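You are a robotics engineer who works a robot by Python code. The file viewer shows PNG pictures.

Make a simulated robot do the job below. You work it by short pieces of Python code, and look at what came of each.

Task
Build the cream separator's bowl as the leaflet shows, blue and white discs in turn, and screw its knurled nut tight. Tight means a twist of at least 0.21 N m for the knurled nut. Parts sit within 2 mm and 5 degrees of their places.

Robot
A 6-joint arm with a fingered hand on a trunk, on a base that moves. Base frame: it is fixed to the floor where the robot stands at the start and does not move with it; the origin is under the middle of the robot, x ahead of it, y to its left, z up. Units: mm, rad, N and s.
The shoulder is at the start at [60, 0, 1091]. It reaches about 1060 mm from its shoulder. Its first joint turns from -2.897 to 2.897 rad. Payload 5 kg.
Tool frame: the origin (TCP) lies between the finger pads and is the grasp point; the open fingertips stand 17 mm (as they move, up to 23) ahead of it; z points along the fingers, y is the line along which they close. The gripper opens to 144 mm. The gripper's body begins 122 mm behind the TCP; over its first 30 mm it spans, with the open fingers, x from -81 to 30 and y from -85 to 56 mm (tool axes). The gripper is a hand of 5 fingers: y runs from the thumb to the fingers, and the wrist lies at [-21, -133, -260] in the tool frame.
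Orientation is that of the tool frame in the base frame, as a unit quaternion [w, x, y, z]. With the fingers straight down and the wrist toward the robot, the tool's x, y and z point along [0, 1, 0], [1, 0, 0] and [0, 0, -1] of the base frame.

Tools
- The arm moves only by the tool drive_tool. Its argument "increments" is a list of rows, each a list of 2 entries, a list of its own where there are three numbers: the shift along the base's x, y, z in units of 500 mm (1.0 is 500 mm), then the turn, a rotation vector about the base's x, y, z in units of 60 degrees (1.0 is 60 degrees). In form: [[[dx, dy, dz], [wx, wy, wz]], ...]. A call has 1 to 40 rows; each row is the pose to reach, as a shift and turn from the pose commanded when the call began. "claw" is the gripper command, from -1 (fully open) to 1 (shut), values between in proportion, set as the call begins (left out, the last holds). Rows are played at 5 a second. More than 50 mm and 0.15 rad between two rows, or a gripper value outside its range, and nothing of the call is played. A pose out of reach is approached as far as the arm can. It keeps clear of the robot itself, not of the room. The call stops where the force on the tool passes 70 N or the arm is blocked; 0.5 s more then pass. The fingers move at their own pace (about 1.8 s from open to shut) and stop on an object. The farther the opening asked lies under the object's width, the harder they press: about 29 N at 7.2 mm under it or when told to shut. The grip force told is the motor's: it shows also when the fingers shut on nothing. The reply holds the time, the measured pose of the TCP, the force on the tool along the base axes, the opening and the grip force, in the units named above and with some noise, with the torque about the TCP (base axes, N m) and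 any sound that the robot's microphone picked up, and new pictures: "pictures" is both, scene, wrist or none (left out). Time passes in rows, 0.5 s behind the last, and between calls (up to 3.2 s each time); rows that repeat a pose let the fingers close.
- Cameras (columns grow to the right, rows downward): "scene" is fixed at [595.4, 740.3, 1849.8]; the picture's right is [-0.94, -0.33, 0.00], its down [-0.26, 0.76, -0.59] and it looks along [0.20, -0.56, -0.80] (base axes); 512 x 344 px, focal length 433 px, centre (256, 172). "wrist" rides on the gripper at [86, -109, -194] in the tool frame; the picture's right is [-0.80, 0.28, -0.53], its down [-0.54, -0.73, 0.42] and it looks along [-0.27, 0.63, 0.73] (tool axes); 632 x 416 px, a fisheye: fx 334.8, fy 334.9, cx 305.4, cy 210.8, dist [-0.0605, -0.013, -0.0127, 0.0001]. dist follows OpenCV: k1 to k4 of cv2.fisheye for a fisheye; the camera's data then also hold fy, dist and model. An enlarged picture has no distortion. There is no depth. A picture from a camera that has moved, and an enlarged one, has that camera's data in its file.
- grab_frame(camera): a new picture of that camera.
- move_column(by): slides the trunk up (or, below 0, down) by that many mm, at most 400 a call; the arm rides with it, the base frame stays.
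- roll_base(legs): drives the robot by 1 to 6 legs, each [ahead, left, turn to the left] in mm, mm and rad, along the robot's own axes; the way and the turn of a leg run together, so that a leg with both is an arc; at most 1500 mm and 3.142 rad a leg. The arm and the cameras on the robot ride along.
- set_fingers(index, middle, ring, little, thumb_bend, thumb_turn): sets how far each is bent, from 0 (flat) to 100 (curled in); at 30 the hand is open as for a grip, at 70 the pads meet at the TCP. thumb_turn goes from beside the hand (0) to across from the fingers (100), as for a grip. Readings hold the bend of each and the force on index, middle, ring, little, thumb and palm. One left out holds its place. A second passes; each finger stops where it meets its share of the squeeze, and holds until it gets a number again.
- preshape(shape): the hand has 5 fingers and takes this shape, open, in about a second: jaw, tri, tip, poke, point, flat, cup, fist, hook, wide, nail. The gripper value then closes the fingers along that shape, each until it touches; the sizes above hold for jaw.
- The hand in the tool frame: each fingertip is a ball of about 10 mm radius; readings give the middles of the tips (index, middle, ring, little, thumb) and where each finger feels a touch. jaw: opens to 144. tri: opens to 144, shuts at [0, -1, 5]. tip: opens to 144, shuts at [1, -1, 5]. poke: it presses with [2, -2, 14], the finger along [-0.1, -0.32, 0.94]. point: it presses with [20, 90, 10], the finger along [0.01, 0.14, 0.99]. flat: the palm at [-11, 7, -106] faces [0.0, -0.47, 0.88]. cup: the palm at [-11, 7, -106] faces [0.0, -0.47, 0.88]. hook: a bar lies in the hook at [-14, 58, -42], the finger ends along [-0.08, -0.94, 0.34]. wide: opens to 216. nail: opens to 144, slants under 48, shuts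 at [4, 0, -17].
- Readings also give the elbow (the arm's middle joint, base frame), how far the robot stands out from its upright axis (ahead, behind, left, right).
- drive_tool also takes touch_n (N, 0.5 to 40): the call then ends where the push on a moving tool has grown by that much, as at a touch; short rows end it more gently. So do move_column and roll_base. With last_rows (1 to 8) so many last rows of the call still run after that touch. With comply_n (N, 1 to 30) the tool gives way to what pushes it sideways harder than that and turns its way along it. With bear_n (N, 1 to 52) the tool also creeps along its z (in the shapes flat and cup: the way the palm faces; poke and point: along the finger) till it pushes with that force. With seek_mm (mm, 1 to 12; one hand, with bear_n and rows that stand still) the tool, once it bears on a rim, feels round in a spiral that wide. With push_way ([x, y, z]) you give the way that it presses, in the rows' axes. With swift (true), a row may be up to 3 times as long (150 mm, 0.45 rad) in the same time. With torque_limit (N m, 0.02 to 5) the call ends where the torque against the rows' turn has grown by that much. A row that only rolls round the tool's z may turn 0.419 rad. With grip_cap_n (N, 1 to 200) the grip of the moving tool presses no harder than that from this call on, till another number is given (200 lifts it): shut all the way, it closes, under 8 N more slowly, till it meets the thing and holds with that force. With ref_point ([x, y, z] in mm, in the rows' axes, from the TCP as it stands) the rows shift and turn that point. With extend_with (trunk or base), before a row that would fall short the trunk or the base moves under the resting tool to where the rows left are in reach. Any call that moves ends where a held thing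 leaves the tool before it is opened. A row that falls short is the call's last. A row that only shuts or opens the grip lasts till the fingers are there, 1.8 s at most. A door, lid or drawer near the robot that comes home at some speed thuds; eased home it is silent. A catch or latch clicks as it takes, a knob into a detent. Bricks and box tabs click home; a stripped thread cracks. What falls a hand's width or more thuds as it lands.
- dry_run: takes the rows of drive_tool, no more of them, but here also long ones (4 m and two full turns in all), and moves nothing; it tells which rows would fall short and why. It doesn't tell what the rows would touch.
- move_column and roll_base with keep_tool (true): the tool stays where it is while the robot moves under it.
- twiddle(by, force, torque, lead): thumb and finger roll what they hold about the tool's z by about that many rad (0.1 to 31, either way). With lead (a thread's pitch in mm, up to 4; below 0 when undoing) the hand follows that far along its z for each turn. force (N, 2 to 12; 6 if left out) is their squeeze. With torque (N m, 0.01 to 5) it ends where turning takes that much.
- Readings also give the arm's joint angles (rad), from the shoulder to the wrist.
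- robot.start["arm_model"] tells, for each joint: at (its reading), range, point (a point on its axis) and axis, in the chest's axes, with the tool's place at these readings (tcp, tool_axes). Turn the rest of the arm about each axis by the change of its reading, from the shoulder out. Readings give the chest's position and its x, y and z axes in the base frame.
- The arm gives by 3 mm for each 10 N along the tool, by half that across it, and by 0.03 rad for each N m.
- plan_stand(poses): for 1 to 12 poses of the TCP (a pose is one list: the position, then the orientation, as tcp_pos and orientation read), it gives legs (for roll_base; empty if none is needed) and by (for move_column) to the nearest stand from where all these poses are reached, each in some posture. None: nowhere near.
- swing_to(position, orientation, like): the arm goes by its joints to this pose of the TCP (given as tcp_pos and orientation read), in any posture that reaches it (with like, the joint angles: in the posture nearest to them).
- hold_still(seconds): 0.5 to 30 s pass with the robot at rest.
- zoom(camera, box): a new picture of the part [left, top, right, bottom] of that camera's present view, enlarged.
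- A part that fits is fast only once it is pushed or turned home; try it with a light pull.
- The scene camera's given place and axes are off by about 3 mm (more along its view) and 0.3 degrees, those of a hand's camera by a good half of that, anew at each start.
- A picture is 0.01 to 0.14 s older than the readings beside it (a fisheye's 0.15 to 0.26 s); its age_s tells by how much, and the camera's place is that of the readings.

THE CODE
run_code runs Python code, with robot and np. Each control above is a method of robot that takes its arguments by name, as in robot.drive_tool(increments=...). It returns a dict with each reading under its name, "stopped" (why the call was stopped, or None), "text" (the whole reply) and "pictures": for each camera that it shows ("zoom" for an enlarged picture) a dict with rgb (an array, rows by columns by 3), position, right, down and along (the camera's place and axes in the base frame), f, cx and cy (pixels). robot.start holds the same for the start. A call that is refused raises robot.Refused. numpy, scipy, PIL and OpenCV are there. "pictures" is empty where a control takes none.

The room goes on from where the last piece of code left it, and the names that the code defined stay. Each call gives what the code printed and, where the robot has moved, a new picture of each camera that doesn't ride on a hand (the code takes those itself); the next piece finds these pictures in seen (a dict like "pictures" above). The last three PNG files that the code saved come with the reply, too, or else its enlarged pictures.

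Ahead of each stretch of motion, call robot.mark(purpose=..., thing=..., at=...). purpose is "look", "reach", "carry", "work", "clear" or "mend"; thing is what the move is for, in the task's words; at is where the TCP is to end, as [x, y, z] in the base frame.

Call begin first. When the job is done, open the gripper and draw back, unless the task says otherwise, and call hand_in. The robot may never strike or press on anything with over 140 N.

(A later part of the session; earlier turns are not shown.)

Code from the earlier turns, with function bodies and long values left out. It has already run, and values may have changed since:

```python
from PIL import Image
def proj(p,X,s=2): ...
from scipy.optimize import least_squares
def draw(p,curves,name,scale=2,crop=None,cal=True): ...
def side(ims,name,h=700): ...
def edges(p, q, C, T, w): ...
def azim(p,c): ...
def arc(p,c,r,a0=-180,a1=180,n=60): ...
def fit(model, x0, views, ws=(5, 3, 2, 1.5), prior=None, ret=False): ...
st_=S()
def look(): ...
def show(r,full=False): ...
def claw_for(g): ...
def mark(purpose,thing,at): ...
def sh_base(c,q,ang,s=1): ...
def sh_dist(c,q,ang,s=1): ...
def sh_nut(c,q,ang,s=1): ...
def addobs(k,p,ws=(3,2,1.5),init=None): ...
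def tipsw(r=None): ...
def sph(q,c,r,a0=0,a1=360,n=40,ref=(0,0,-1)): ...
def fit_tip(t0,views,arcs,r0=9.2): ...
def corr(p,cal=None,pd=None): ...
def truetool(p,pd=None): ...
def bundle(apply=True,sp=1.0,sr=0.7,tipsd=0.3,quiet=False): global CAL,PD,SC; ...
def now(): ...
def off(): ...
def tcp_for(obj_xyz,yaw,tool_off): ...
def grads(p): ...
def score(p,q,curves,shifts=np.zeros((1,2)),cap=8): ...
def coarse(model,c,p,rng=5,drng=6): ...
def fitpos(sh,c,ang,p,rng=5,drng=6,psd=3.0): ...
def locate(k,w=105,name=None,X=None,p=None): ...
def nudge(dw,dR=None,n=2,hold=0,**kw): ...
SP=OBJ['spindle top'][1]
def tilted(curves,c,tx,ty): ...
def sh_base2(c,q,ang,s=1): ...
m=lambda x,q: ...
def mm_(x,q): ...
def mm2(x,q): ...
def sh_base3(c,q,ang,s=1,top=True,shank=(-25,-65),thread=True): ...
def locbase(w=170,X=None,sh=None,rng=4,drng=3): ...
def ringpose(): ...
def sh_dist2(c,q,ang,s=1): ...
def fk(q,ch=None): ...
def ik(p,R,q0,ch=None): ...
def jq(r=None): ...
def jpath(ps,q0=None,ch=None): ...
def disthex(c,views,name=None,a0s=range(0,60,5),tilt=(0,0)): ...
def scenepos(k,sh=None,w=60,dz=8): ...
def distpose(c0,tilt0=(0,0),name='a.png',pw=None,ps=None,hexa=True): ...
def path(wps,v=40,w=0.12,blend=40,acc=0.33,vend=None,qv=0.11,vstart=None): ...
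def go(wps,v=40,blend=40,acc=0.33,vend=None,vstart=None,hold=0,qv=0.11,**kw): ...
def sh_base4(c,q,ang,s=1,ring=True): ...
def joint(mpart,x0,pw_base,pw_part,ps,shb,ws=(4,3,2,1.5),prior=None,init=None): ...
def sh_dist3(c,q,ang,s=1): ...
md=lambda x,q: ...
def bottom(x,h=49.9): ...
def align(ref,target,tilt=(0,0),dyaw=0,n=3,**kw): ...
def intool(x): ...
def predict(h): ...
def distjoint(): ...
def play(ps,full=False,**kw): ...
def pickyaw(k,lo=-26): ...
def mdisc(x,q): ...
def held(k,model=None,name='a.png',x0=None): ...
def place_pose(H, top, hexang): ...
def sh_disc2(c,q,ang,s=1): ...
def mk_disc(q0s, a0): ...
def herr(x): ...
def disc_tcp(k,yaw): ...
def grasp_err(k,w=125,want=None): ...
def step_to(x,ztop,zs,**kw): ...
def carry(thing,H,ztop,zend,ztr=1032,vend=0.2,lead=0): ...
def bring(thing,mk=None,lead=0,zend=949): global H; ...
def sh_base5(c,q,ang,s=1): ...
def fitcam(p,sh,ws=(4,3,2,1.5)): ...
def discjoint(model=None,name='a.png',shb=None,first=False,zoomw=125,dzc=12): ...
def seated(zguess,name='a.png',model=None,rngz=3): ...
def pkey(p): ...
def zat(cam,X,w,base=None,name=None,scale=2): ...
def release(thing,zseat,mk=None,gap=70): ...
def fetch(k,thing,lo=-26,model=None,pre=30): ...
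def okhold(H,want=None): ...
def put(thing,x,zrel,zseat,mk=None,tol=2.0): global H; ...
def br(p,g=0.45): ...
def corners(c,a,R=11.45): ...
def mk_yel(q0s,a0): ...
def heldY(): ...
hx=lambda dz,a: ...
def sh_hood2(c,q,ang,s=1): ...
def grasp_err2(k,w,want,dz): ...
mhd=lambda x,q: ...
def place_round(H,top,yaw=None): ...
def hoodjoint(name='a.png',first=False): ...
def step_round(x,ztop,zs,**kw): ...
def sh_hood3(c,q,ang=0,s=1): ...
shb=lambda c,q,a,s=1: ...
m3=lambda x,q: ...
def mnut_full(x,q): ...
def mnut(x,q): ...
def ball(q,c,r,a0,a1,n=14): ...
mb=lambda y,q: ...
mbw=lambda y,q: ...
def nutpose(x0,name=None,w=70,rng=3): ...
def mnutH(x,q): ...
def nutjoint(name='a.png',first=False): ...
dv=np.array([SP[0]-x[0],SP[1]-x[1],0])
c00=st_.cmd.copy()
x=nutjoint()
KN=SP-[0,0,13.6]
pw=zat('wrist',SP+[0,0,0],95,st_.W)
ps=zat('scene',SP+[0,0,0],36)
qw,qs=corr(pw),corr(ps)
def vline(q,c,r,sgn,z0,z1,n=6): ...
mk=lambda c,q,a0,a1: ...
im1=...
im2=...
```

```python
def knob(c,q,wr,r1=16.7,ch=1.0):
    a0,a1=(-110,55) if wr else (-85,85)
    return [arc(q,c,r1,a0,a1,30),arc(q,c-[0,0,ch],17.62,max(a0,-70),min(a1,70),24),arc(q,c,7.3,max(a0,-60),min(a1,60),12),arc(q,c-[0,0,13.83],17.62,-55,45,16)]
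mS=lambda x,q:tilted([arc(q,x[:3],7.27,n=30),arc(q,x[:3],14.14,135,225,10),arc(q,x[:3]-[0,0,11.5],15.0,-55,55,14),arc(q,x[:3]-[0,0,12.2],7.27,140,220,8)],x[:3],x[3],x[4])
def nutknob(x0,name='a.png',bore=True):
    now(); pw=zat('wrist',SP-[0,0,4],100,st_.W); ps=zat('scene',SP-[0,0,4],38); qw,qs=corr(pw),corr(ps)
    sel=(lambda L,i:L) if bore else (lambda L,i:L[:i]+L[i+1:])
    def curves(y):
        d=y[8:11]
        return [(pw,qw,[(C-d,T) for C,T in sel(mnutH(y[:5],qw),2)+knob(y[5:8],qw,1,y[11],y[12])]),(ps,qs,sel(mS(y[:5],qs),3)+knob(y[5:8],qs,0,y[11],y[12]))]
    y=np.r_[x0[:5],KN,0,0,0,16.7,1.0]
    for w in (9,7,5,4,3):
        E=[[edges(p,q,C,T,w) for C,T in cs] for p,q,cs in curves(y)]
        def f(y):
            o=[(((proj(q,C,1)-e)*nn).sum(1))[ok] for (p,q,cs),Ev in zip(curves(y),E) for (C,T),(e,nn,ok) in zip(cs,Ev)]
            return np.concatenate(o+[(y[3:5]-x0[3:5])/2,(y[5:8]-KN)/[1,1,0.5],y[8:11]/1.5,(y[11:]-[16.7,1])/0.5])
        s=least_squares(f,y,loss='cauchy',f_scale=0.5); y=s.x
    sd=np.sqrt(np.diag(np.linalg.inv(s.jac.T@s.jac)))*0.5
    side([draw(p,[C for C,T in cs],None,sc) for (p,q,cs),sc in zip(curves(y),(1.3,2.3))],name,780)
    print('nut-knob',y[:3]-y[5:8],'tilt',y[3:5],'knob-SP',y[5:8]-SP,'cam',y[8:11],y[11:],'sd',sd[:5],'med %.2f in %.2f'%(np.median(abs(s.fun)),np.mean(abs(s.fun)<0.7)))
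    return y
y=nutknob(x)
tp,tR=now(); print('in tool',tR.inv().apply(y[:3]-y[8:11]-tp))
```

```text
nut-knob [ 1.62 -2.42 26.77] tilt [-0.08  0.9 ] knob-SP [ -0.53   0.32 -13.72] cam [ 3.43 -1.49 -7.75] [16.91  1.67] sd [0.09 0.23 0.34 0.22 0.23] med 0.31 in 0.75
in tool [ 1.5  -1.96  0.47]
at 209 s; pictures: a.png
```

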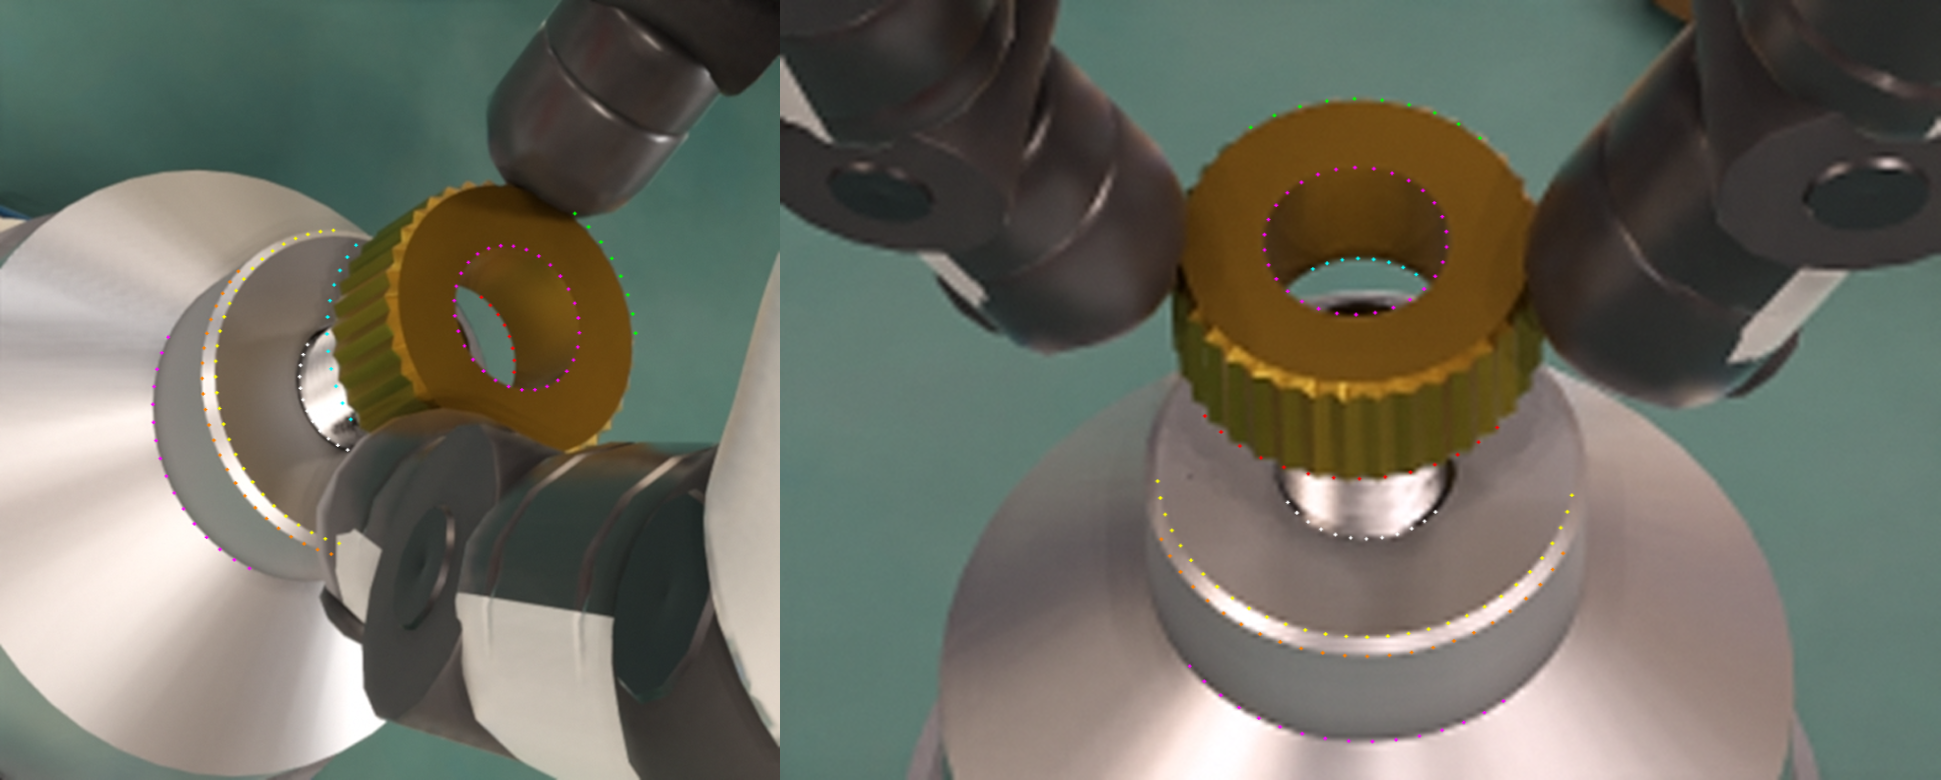

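```python
def nutknob(x0,name='a.png',bore=True,it=(-0.8,0.7,5.5),isd=0.15):
    tp,tR=now(); pw=zat('wrist',SP-[0,0,4],100,st_.W); ps=zat('scene',SP-[0,0,4],38); qw,qs=corr(pw),corr(ps)
    sel=(lambda L,i:L) if bore else (lambda L,i:L[:i]+L[i+1:])
    def curves(y):
        d=y[8:11]
        return [(pw,qw,[(C-d,T) for C,T in sel(mnutH(y[:5],qw),2)+knob(y[5:8],qw,1,y[11],y[12])]),(ps,qs,sel(mS(y[:5],qs),3)+knob(y[5:8],qs,0,y[11],y[12]))]
    y=np.r_[x0[:5],KN,0,0,0,16.7,1.4]
    for w in (9,7,5,4,3):
        E=[[edges(p,q,C,T,w) for C,T in cs] for p,q,cs in curves(y)]
        def f(y):
            o=[(((proj(q,C,1)-e)*nn).sum(1))[ok] for (p,q,cs),Ev in zip(curves(y),E) for (C,T),(e,nn,ok) in zip(cs,Ev)]
            pr=[(y[3:5]-x0[3:5])/2,(y[5:8]-KN)/[1,1,0.5],y[8:11]/1.5,(y[11:]-[16.7,1.4])/0.5]
            if it is not None: pr.append(np.tile([(tR.inv().apply(y[:3]-y[8:11]-tp)[2]-it[2])/1.0],60))
            else: pr.append(np.tile([y[8:11]@qw['along']/1.0],60))
            return np.concatenate(o+pr)
        s=least_squares(f,y,loss='cauchy',f_scale=0.5); y=s.x
    sd=np.sqrt(np.diag(np.linalg.inv(s.jac.T@s.jac)))*0.5
    side([draw(p,[C for C,T in cs],None,sc) for (p,q,cs),sc in zip(curves(y),(1.3,2.3))],name,780)
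    print('nut-knob',y[:3]-y[5:8],'tilt',y[3:5],'knob-SP',y[5:8]-SP,'cam',y[8:11],y[11:],'sd',sd[:5],'med %.2f in %.2f'%(np.median(abs(s.fun)),np.mean(abs(s.fun)<0.7)),'in tool',tR.inv().apply(y[:3]-y[8:11]-tp))
    return y
y=nutknob(x)
```

```text
nut-knob [ 2.71 -3.16 26.41] tilt [0.28 0.68] knob-SP [ -0.56   0.47 -13.58] cam [ 1.13 -0.53 -3.  ] [16.83  1.53] sd [0.08 0.17 0.27 0.25 0.15] med 0.23 in 0.77 in tool [-0.86  0.74  5.51]
at 209 s; pictures: a.png
```

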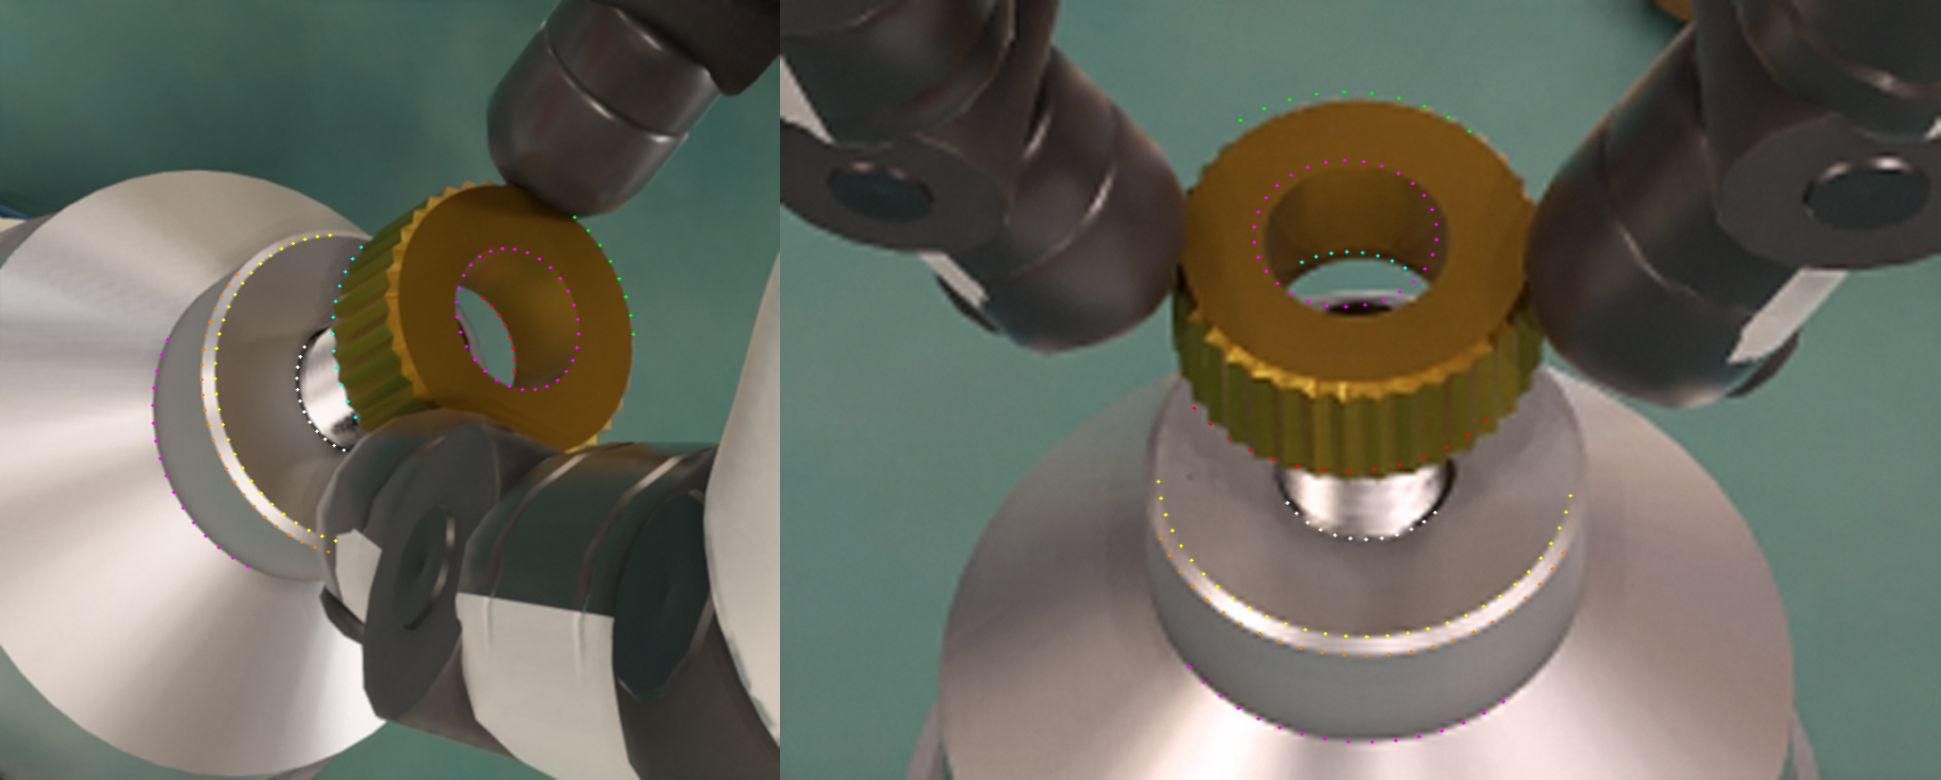

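```python
r=nudge([-1.2,1.7,-0.5],n=1,hold=1,pictures='none')
look(); x=nutjoint(name='b.png')
y=nutknob(x,it=None)
```

```text
t 209.5 stopped: None | F [-0.3, 0.7, -1.0] T [0.0, 0.01, 0.03] gap 28.6 grip 2.6 ff [2.1, 0.1, 0.0, 0.1, 2.0, 0.0]
   ['touch: [[-1.1, 14.8, 6.5], -, -, -, [-2.2, -14.1, 4.6]]', "joints allow a turn about the tool's z of: [1.222, -0.873]"]
   tips [[0.6, 24.3, 5.8], [-12.2, -5.4, -77.2], [-34.5, -7.8, -86.5], [-51.0, -9.8, -94.8], [0.3, -24.4, 3.9]]
   pose [ 804.82  161.14 1010.65] yaw 15.23 tilt [ 0.42 -1.6 ] cmd [ 806.69  161.68 1013.07] yaw 15.00
base in wrist [-0.27  1.82  1.23] (0.02, 0.99, 137) delta [ 0.33 -4.3   0.77]
wrist [ 0.47 -1.9  13.8 ] [0.19 0.87] (0.39, 0.72, 54) 
scene [-0.06 -0.97 12.99] [0.15 0.33] (0.26, 0.9, 59) 
crossed [ 0.04 -1.23 12.62] [ 0.78 -2.02 13.35] in tool [-1.4   1.43  6.84] pred [-0.25 -1.51 14.57] [-0.16  0.3 ] off [-1.54 -4.84 -1.65]
nut-knob [ 0.9  -2.11 25.31] tilt [0.75 2.76] knob-SP [-2.27  5.22 -6.1 ] cam [1.29 3.61 0.77] [16.91  1.67] sd [0.1  0.22 0.32 0.24 0.21] med 0.24 in 0.80 in tool [ 0.98 -1.35  1.67]
at 210 s; pictures: scene, b.png, a.png
```

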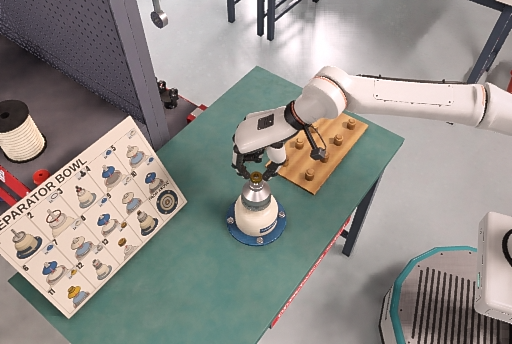

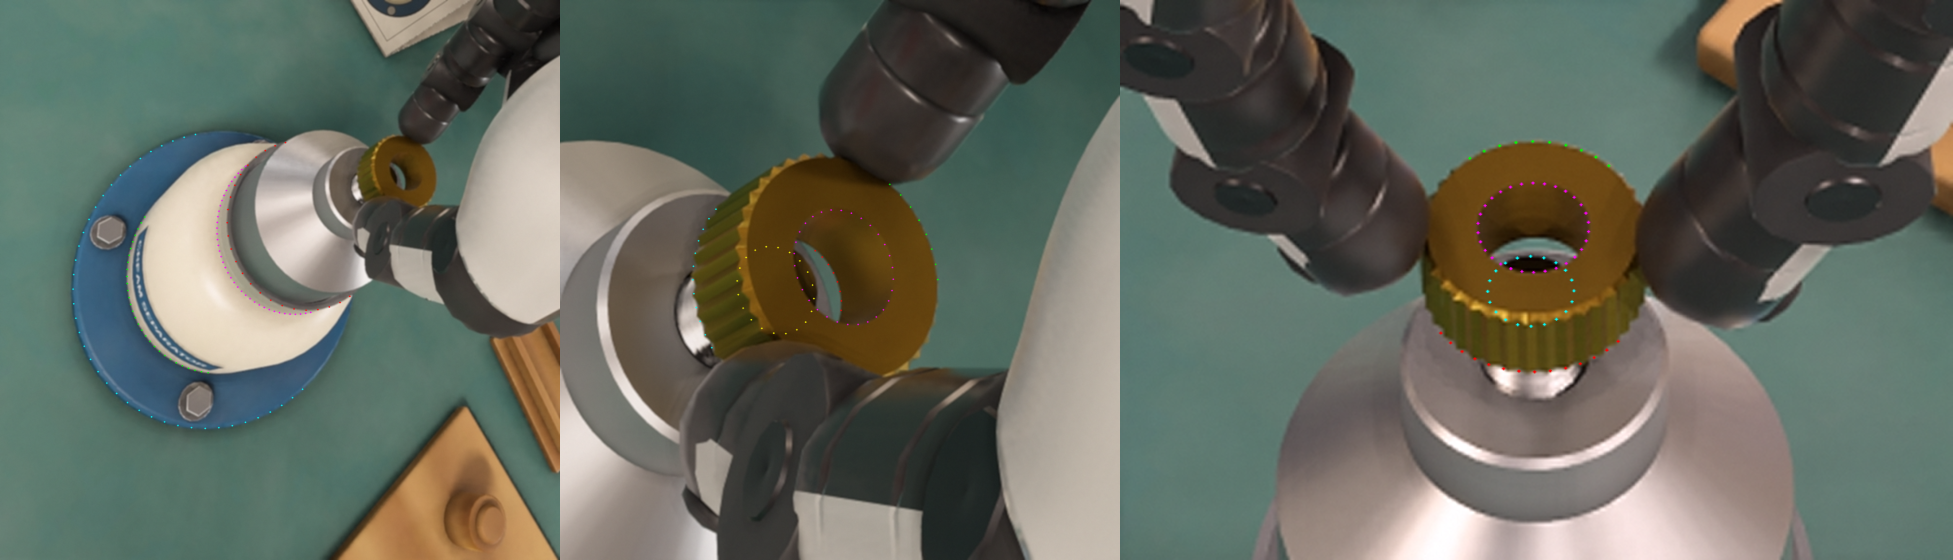

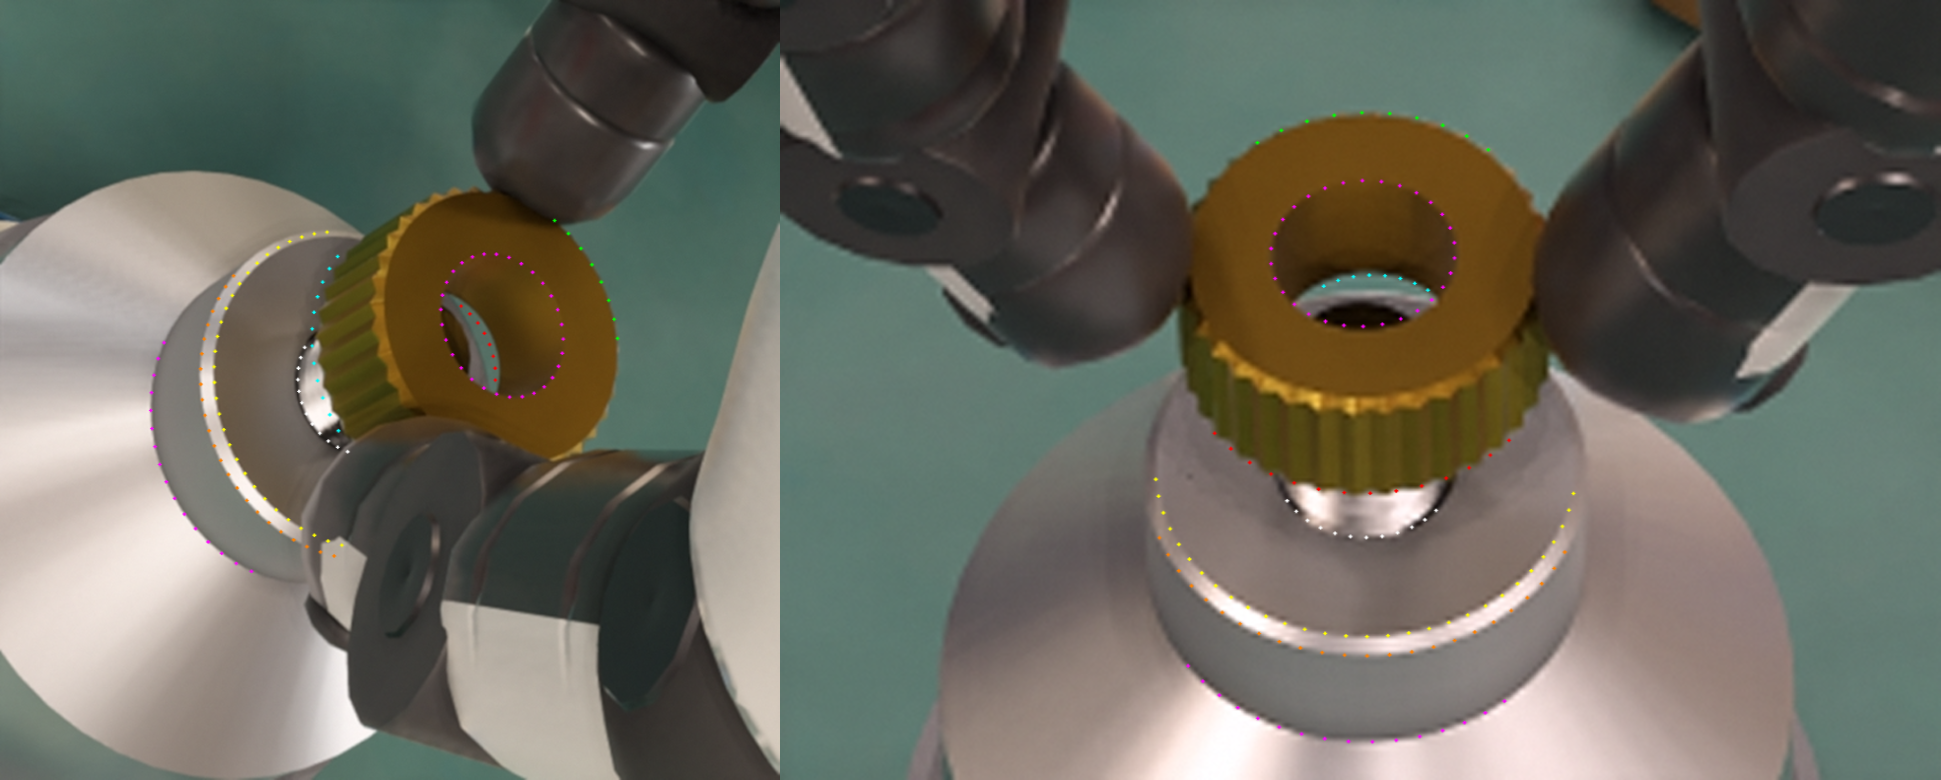

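```python
r=nudge([-0.4,1.7,0.1],n=1,hold=1,pictures='none')
look(); x=nutjoint(name='b.png')
```

```text
t 210.0 stopped: None | F [0.6, -0.4, 0.4] T [0.0, 0.0, -0.02] gap 28.6 grip 2.7 ff [2.1, 0.0, 0.0, 0.0, 2.1, 0.1]
   ['touch: [[-1.7, 15.2, 5.5], -, -, -, [-0.4, -14.3, 4.9]]', "joints allow a turn about the tool's z of: [1.222, -0.873]"]
   tips [[0.6, 24.3, 5.8], [-12.2, -5.4, -77.2], [-34.5, -7.8, -86.5], [-51.0, -9.8, -94.8], [0.3, -24.4, 3.9]]
   pose [ 804.46  163.14 1010.95] yaw 15.12 tilt [ 0.46 -1.49] cmd [ 806.29  163.38 1013.17] yaw 15.00
base in wrist [-0.24 -0.41  1.01] (0.24, 1.0, 137) delta [ 0.57 -3.89 -0.23]
wrist [ 0.64  0.45 12.62] [-0.11  0.76] (0.36, 0.72, 54) 
scene [-0.25  0.99 11.91] [-0.86  0.16] (0.28, 0.85, 59) 
crossed [-0.37  1.32 12.38] [ 0.34  0.57 13.07] in tool [-1.15  1.19  6.41] pred [-0.39  0.91 13.86] [-0.11  0.41] off [-1.26 -4.13 -2.45]
at 210 s; pictures: scene, b.png
```

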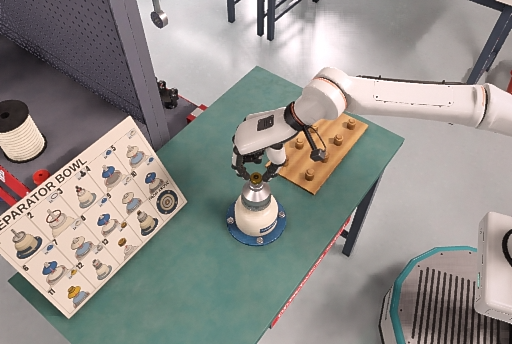

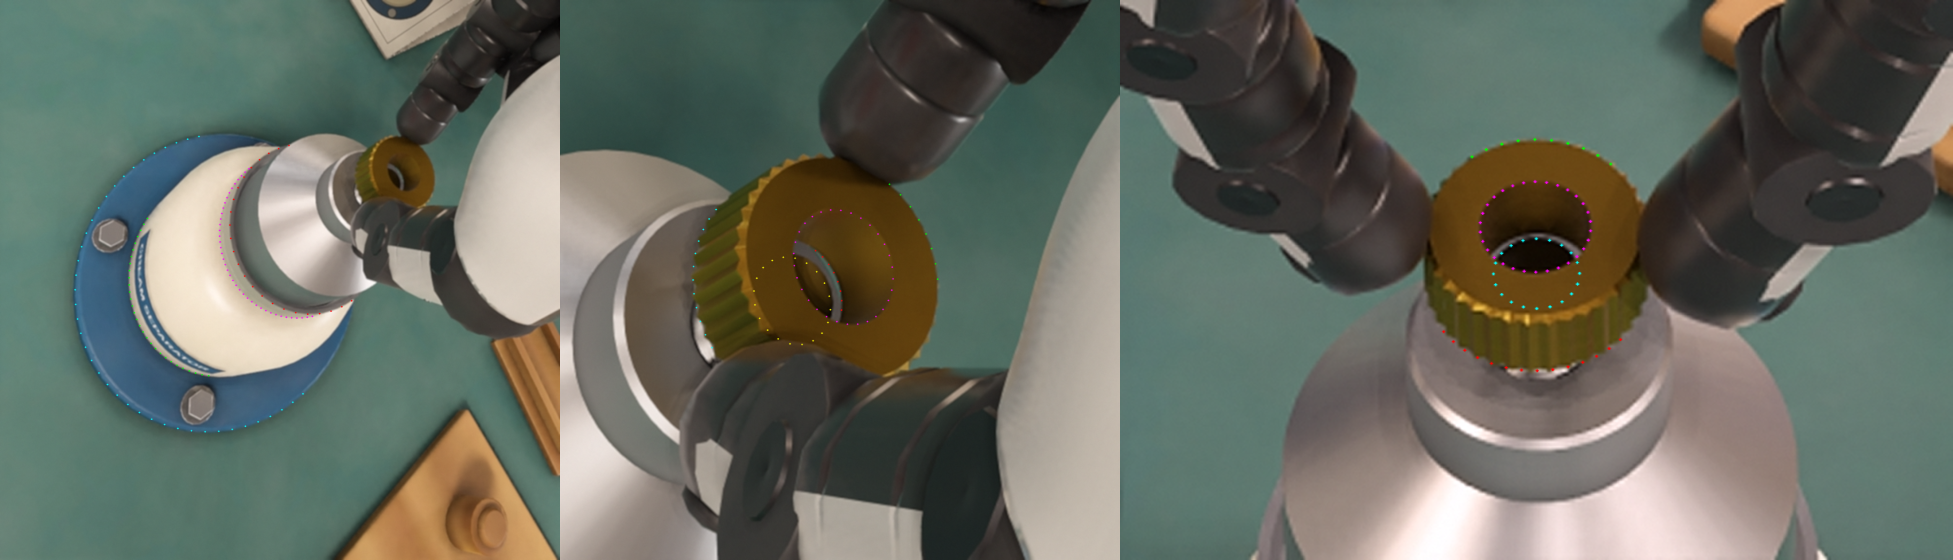

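```python
c00=st_.cmd.copy()
zs=np.arange(0.7,6.4,0.7)
r=play([(c00+np.array([-0.1,-0.4,0])*min(1,z/1.4)-[0,0,z],st_.cmdR) for z in zs],touch_n=1.5,pictures='none')
print('went down',c00[2]-st_.cmd[2])
look(); x=nutjoint(name='b.png')
```

```text
t 212.0 stopped: None | F [-0.1, -0.1, -0.4] T [-0.06, -0.01, 0.0] gap 28.4 grip 3.4 ff [2.4, 0.0, 0.0, 0.0, 2.0, 0.0]
   ['touch: [[0.2, 15.2, 6.7], -, -, -, [-3.5, -14.5, 4.8]]', "joints allow a turn about the tool's z of: [1.222, -0.873]"]
   tips [[0.5, 23.4, 4.8], [-11.6, -5.1, -76.2], [-34.5, -7.8, -86.5], [-51.0, -9.8, -94.8], [0.3, -24.4, 3.9]]
   pose [ 804.1   163.29 1004.48] yaw 15.14 tilt [ 0.48 -1.55] cmd [ 806.19  162.98 1006.87] yaw 15.00
went down 6.2999999999999545
base in wrist [ 0.63 -1.16 -1.5 ] (0.01, 1.0, 136) delta [-0.06 -2.73  1.27]
wrist [-1.06  1.67  9.02] [-6.72  0.41] (0.3, 0.74, 50) 
scene [-1.41  2.17  8.44] [-7.59 -2.81] (0.29, 0.75, 59) 
crossed [-1.39  2.13  8.38] [-0.93  1.62  8.84] in tool [-1.32  0.86  5.66] pred [-1.37  2.22  8.89] [-0.09  0.35] off [-2.14 -2.42 -1.12]
at 212 s; pictures: scene, b.png
```

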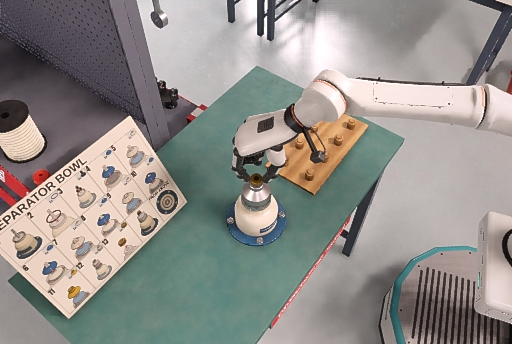

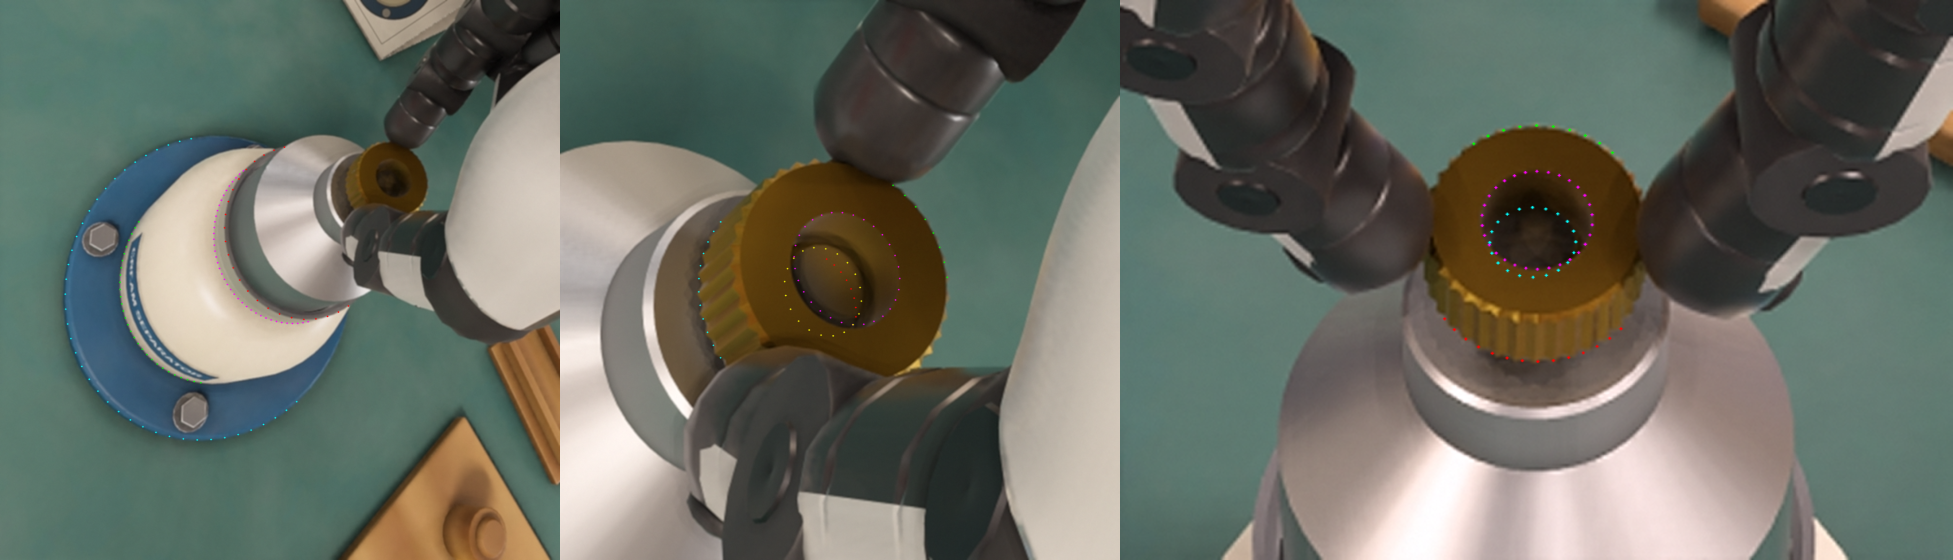

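```python
H=intool(np.r_[x[:3],-2,0])
r=nudge([1.2,-2.3,0.0],n=2,hold=1,pictures='none')
look(); x=nutjoint(name='b.png')
```

```text
t 212.7 stopped: None | F [-0.4, 0.2, -1.3] T [0.03, 0.0, -0.04] gap 29.0 grip 3.2 ff [2.1, 0.1, 0.0, 0.0, 2.1, 0.0]
   ['touch: [[0.9, 15.4, 5.6], -, -, -, [-0.7, -15.2, 6.5]]', "joints allow a turn about the tool's z of: [1.222, -0.873]"]
   tips [[0.5, 23.4, 4.8], [-11.6, -5.1, -76.2], [-34.5, -7.8, -86.5], [-51.0, -9.8, -94.8], [1.0, -24.3, 4.3]]
   pose [ 805.06  161.74 1005.59] yaw 15.11 tilt [ 0.46 -1.55] cmd [ 807.39  160.68 1006.87] yaw 15.00
base in wrist [-0.33  0.69  1.3 ] (0.03, 0.99, 136) delta [ 0.27 -3.42 -0.04]
wrist [-0.35 -0.39  8.19] [ 1.9  -0.91] (0.28, 0.65, 54) 
scene [-0.32  0.15  7.77] [ 1.56 -1.87] (0.28, 0.92, 59) 
crossed [-0.18 -0.26  7.18] [ 0.14 -0.59  7.49] in tool [-1.24  0.62  6.81] pred [ 0.13 -0.37  8.42] [-2.02  0.01] off [-2.06 -2.36 -1.32]
at 213 s; pictures: scene, b.png
```

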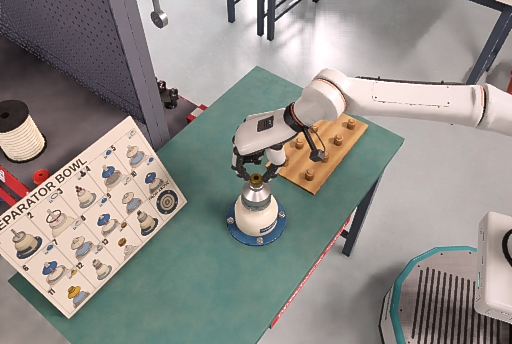

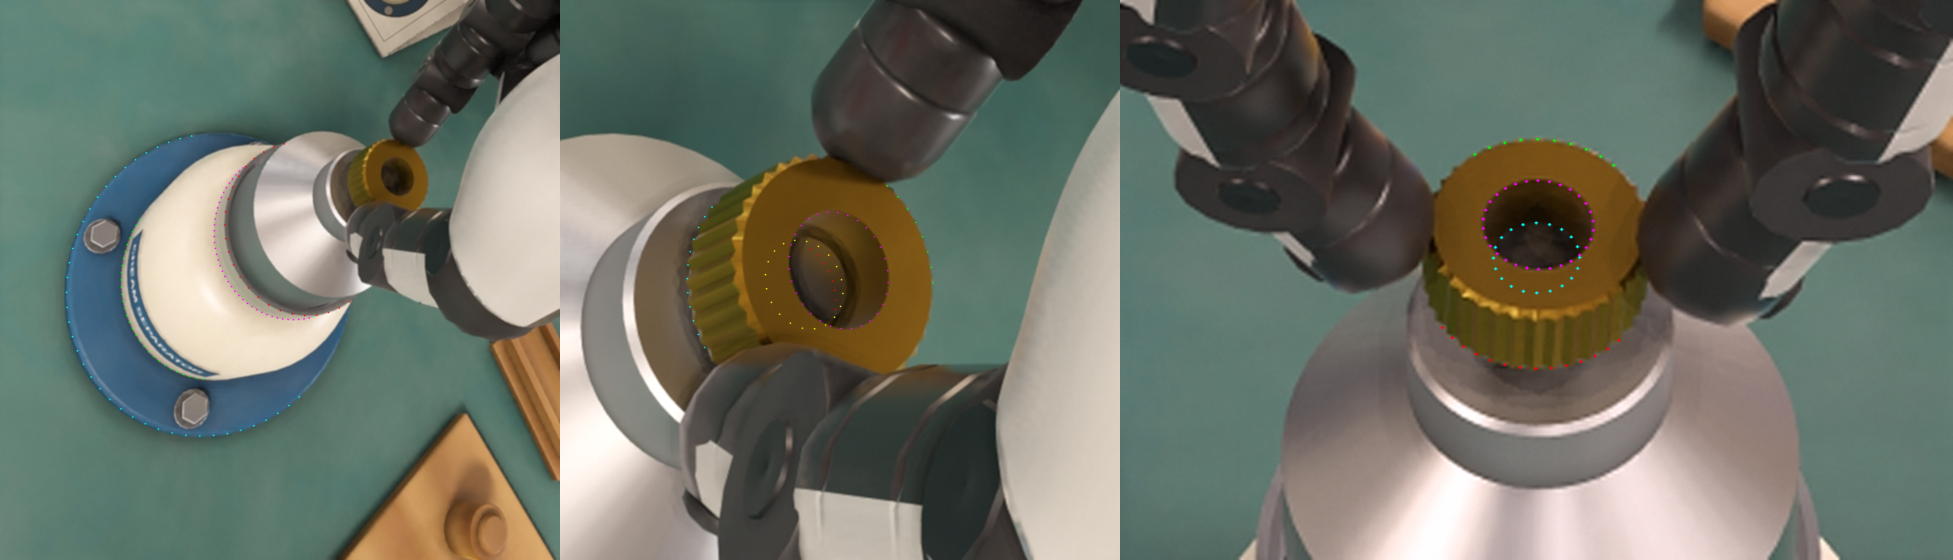

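```python
H=intool(np.r_[x[:3],0,0])
c00=st_.cmd.copy()
zs=np.arange(0.6,6.1,0.6)
r=play([(c00+np.array([0,0.3,0])*min(1,z/1.2)-[0,0,z],st_.cmdR) for z in zs],touch_n=1.5,pictures='none')
print('went down',c00[2]-st_.cmd[2])
look(); x=nutjoint(name='b.png')
```

```text
t 214.4 stopped: stopped in row 6: the force on the tool changed by as much as was asked; the commanded pose now lies on the row's line, as far along as the tool got | F [-1.4, -0.9, 0.4] T [0.01, 0.01, -0.01] gap 29.3 grip 2.6 ff [1.7, 0.0, 0.0, 0.1, 2.6, 0.0]
   ['touch: [[-0.1, 14.7, 6.0], -, -, -, [-0.8, -15.1, 6.8]]', "joints allow a turn about the tool's z of: [1.222, -0.873]", "stopped in row 6: the force on the tool changed by as much as was asked; the commanded pose now lies on the row's line, as far along as the tool got"]
   tips [[0.5, 23.4, 4.8], [-11.6, -5.1, -76.2], [-34.5, -7.8, -86.5], [-51.0, -9.8, -94.8], [1.0, -24.3, 4.3]]
   pose [ 806.03  160.61 1002.68] yaw 15.11 tilt [ 0.46 -1.54] cmd [ 807.39  160.98 1003.95] yaw 15.00
went down 2.915457460364678
base in wrist [ 0.48 -1.37 -0.89] (0.21, 0.99, 136) delta [-0.21 -2.05  0.86]
wrist [0.31 0.02 5.47] [-0.75  0.15] (0.47, 0.66, 53) 
scene [0.05 0.06 5.32] [ 0.02 -0.16] (0.25, 0.92, 59) 
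crossed [-0.02  0.25  5.59] [0.13 0.09 5.73] in tool [-0.68  0.28  6.53] pred [ 0.46 -0.19  5.31] [-0.    0.01] off [-1.57 -2.42 -0.42]
at 214 s; pictures: scene, b.png
```

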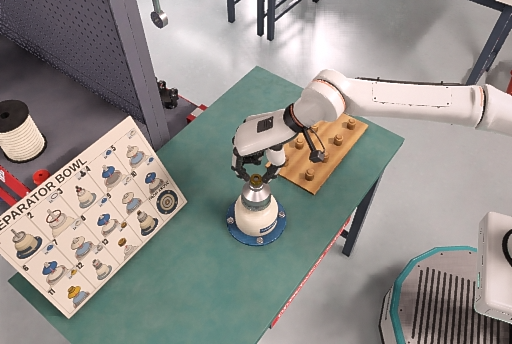

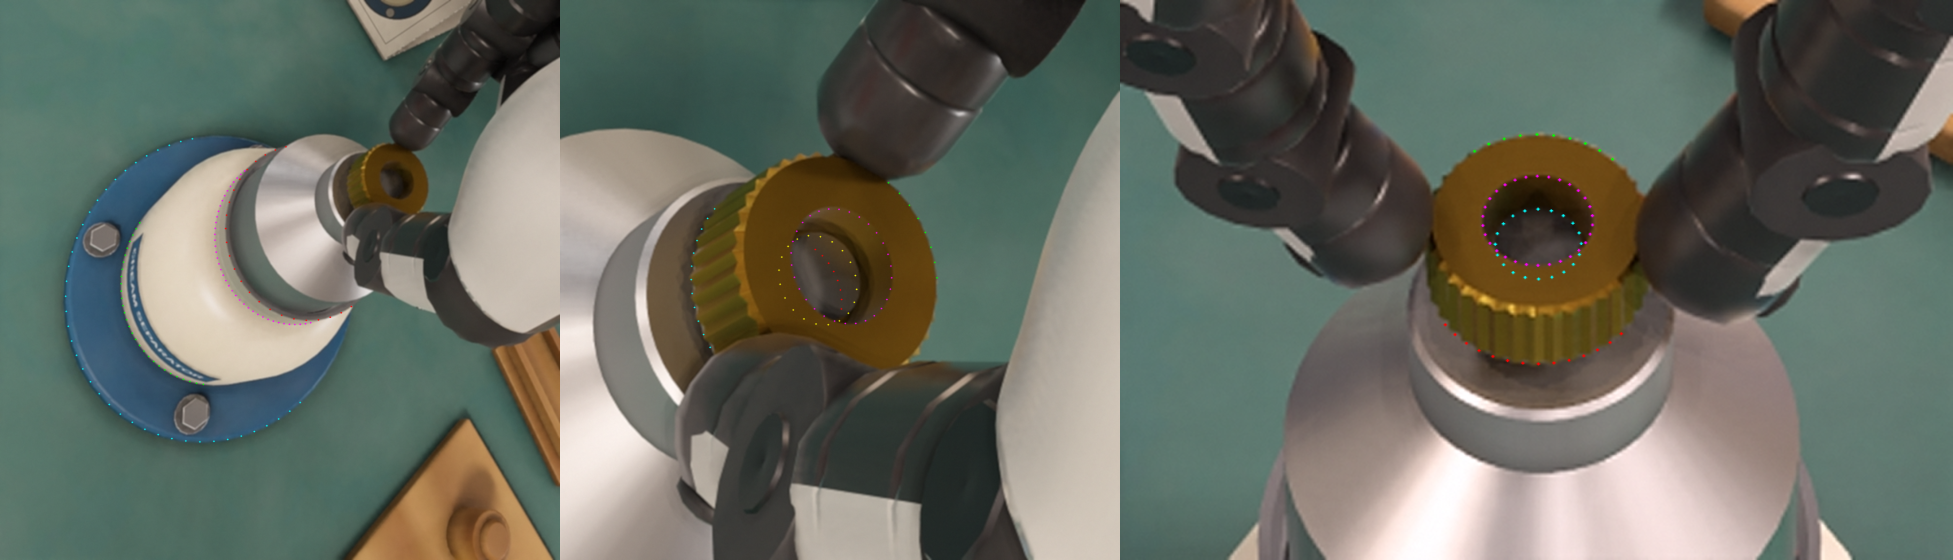

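```python
mark('work','knurled nut',[SP[0],SP[1],SP[2]+0.2])
c00=st_.cmd.copy()
r=play([(c00+np.array([-0.3,0.3,0])*min(1,z/3)-[0,0,z],st_.cmdR) for z in (0,0.5,2.5,4.5,5.3)],claw=claw_for(36),pictures='none')
def nutfree(z0,name='b.png'):
    # nut taken to be on the spindle's axis; height from each camera
    look(); pw=locbase(220,SP-[0,0,60],sh=shb,rng=4,drng=2)
    pw2=zat('wrist',SP+[0,0,z0-6],80,st_.W); ps=zat('scene',SP+[0,0,z0-6],34)
    out=[];ims=[]
    for p,m,sc in ((pw2,lambda x,q:(lambda L:L[:2]+L[3:])(mnutH(x,q)),1.3),(ps,lambda x,q:mS(x,q)[:3],2.3)):
        c=coarse(lambda c,q:m(np.r_[c,0,0],q),SP+[0,0,z0],p,4,0)
        x,s_=fit(m,np.r_[c,0,0],[p],ws=(5,4,3,2),prior=lambda x:np.r_[(x[:3]-c)/0.7,x[3:]/2])
        o=corr(p)['position']; d=x[:3]-o; t=((SP-o)[:2]@d[:2])/(d[:2]@d[:2]); X=o+d*t
        print('  on axis',X-SP,'tilt',x[3:],s_); out.append(X); ims.append(draw(p,[C for C,T in m(x,corr(p))],None,sc))
    side(ims,name,760); tp,tR=now(); X=np.r_[SP[:2],(out[0][2]+out[1][2])/2]
    print('  nut top in tool',tR.inv().apply(X-tp),'tcp-SP',tp-SP,'off',off()); return X[2]-SP[2],pw2,ps
zn,pw2,ps=nutfree(5)
```

```text
t 216.4 stopped: None | F [0.9, 0.1, -0.3] T [-0.06, 0.01, 0.02] gap 36.4 grip 0.0 ff [0.0, 0.0, 0.0, 0.0, 0.1, 0.0]
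   ["joints allow a turn about the tool's z of: [1.222, -0.873]"]
   tips [[0.4, 27.8, 6.9], [-12.0, -5.9, -66.6], [-34.6, -10.3, -79.1], [-51.4, -11.8, -88.3], [0.4, -29.2, 4.3]]
   pose [803.31 162.64 995.53] yaw 15.16 tilt [ 0.58 -1.61] cmd [807.09 161.28 998.65] yaw 15.00
base in wrist [-1.52  2.87 -1.86] (0.04, 0.99, 137) delta [ 1.31 -4.92  2.72]
  on axis [-0.04 -0.11  5.76] tilt [-0.26  0.1 ] (0.35, 0.71, 51)
  on axis [0.1  0.04 5.07] tilt [ 0.01 -0.67] (0.27, 0.86, 58)
  nut top in tool [-0.23  1.64  1.6 ] tcp-SP [-1.69 -0.22  6.97] off [-2.47 -3.57 -0.41]
at 216 s; pictures: scene, b.png
```

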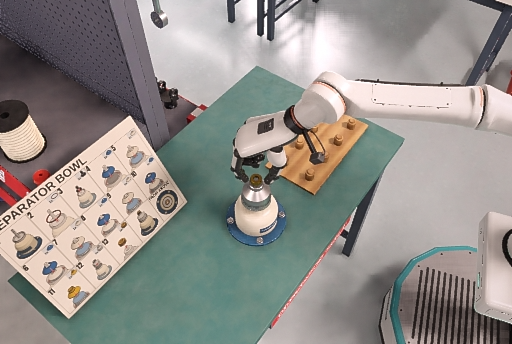

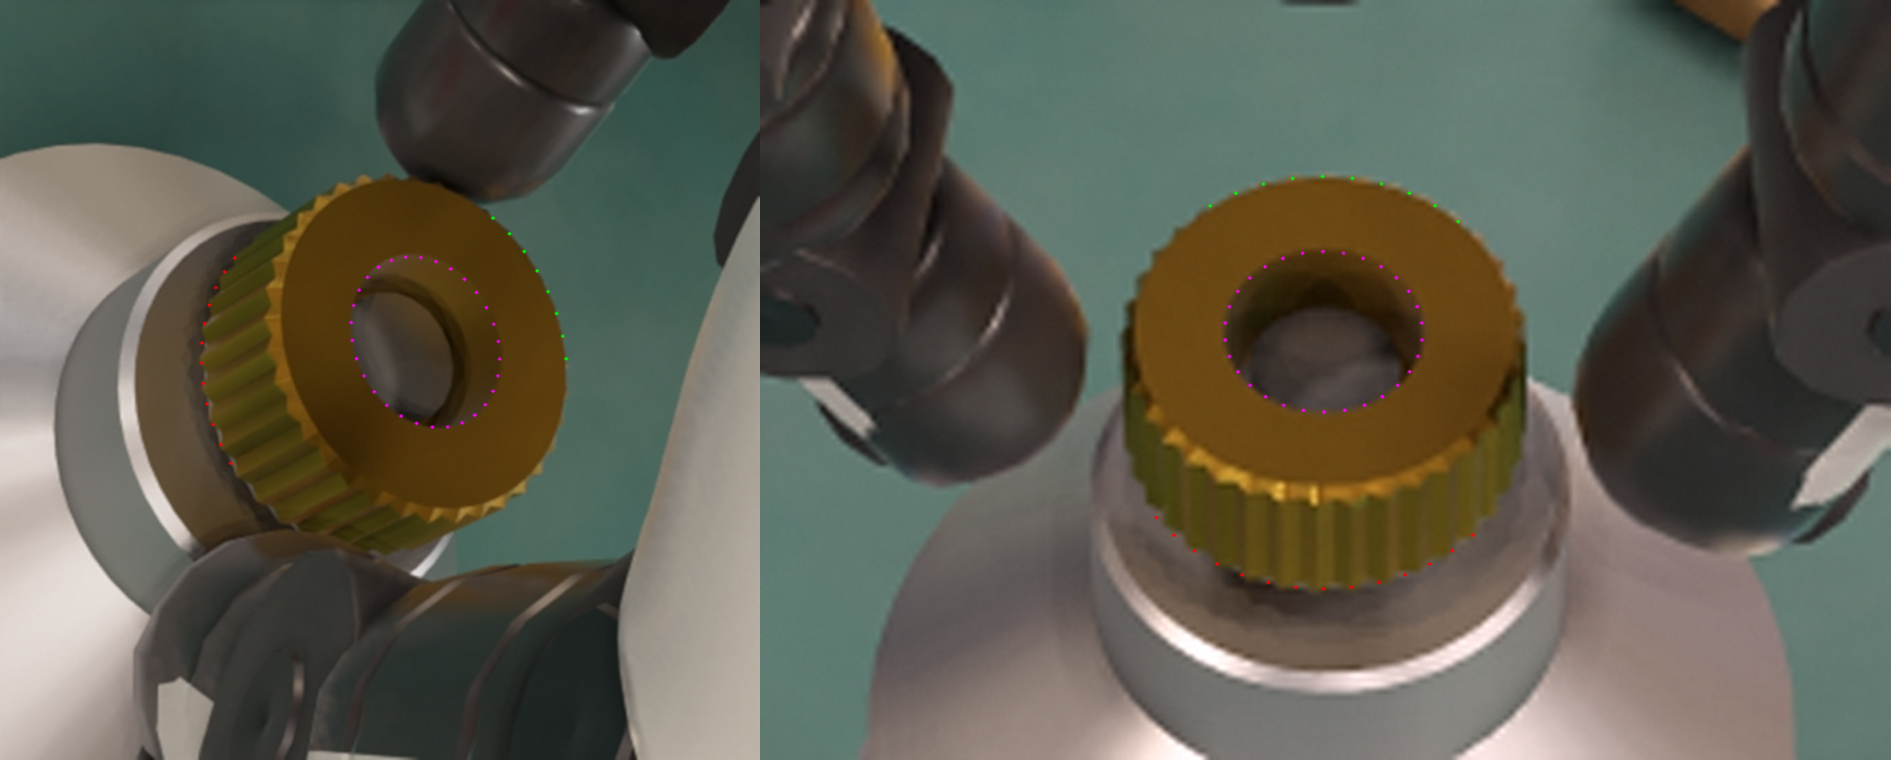

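```python
z_hist=[zn]; fk0=st_.pos.copy()
r=robot.twiddle(by=6.28,force=5,torque=0.12,lead=1.5); show(r,True)
print('fk moved',st_.pos-fk0); st_.cmd=st_.cmd+[0,0,(st_.pos-fk0)[2]]
zn,pw2,ps=nutfree(3.8); z_hist.append(zn)
```

```text
time: 239.2
tcp_pos: [805.2, 160.6, 995.5]
orientation: [0.008, 0.608, 0.794, 0.011]
contact_force: [0.1, 0.5, -0.5]
mean force: [0.71, 0.31, 0.3]
torque: [0.0, 0.01, 0.0]
finger_gap: 29.7
grip_force: 0.0
shape: tip
bend: [61.0, 94.0, 96.0, 97.0, 65.0, 100.0]
finger forces: [0.1, 0.1, 0.0, 0.1, 0.0, 0.1]
fingertips: [[10.1, 25.9, 6.4], [-12.1, -4.0, -68.3], [-35.0, -9.5, -81.8], [-50.4, -9.5, -89.8], [-10.8, -25.6, 4.5]]
joint angles: [-0.166, 0.517, 0.0, 1.127, -0.173, 0.963, -0.387]
elbow: [268.6, 31.9, 1244.3]
trunk travel left (down, up): [-365.0, 225.0]
robot x, y, heading: [0.0, -3.2, -0.002]
stands out: [867.0, 319.0, 319.0, 319.0]
chest position: [1.6, 0.7, 956.0]
chest axes: [[1.0, 0.0, -0.0015], [0.0, 1.0, -0.0008], [0.0015, 0.0008, 1.0]]
fingers rolled: 6.283
strokes: 10
   pose [804.33 160.45 996.5 ] yaw 15.11 tilt [ 0.44 -1.63] cmd [807.09 161.28 998.65] yaw 15.00
fk moved [ 1.01 -2.2   0.98]
base in wrist [ 0.84 -3.14  2.06] (0.21, 0.98, 136) delta [ 0.47 -1.78  0.65]
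  on axis [0.12 0.31 3.66] tilt [-0.48  0.47] (0.47, 0.58, 50)
  on axis [-0.03 -0.01  3.02] tilt [ 0.04 -0.44] (0.26, 0.9, 59)
  nut top in tool [-1.09  1.2   2.58] tcp-SP [-1.51  0.72  5.88] off [-2.29 -2.62 -2.47]
at 239 s; pictures: scene, b.png
```

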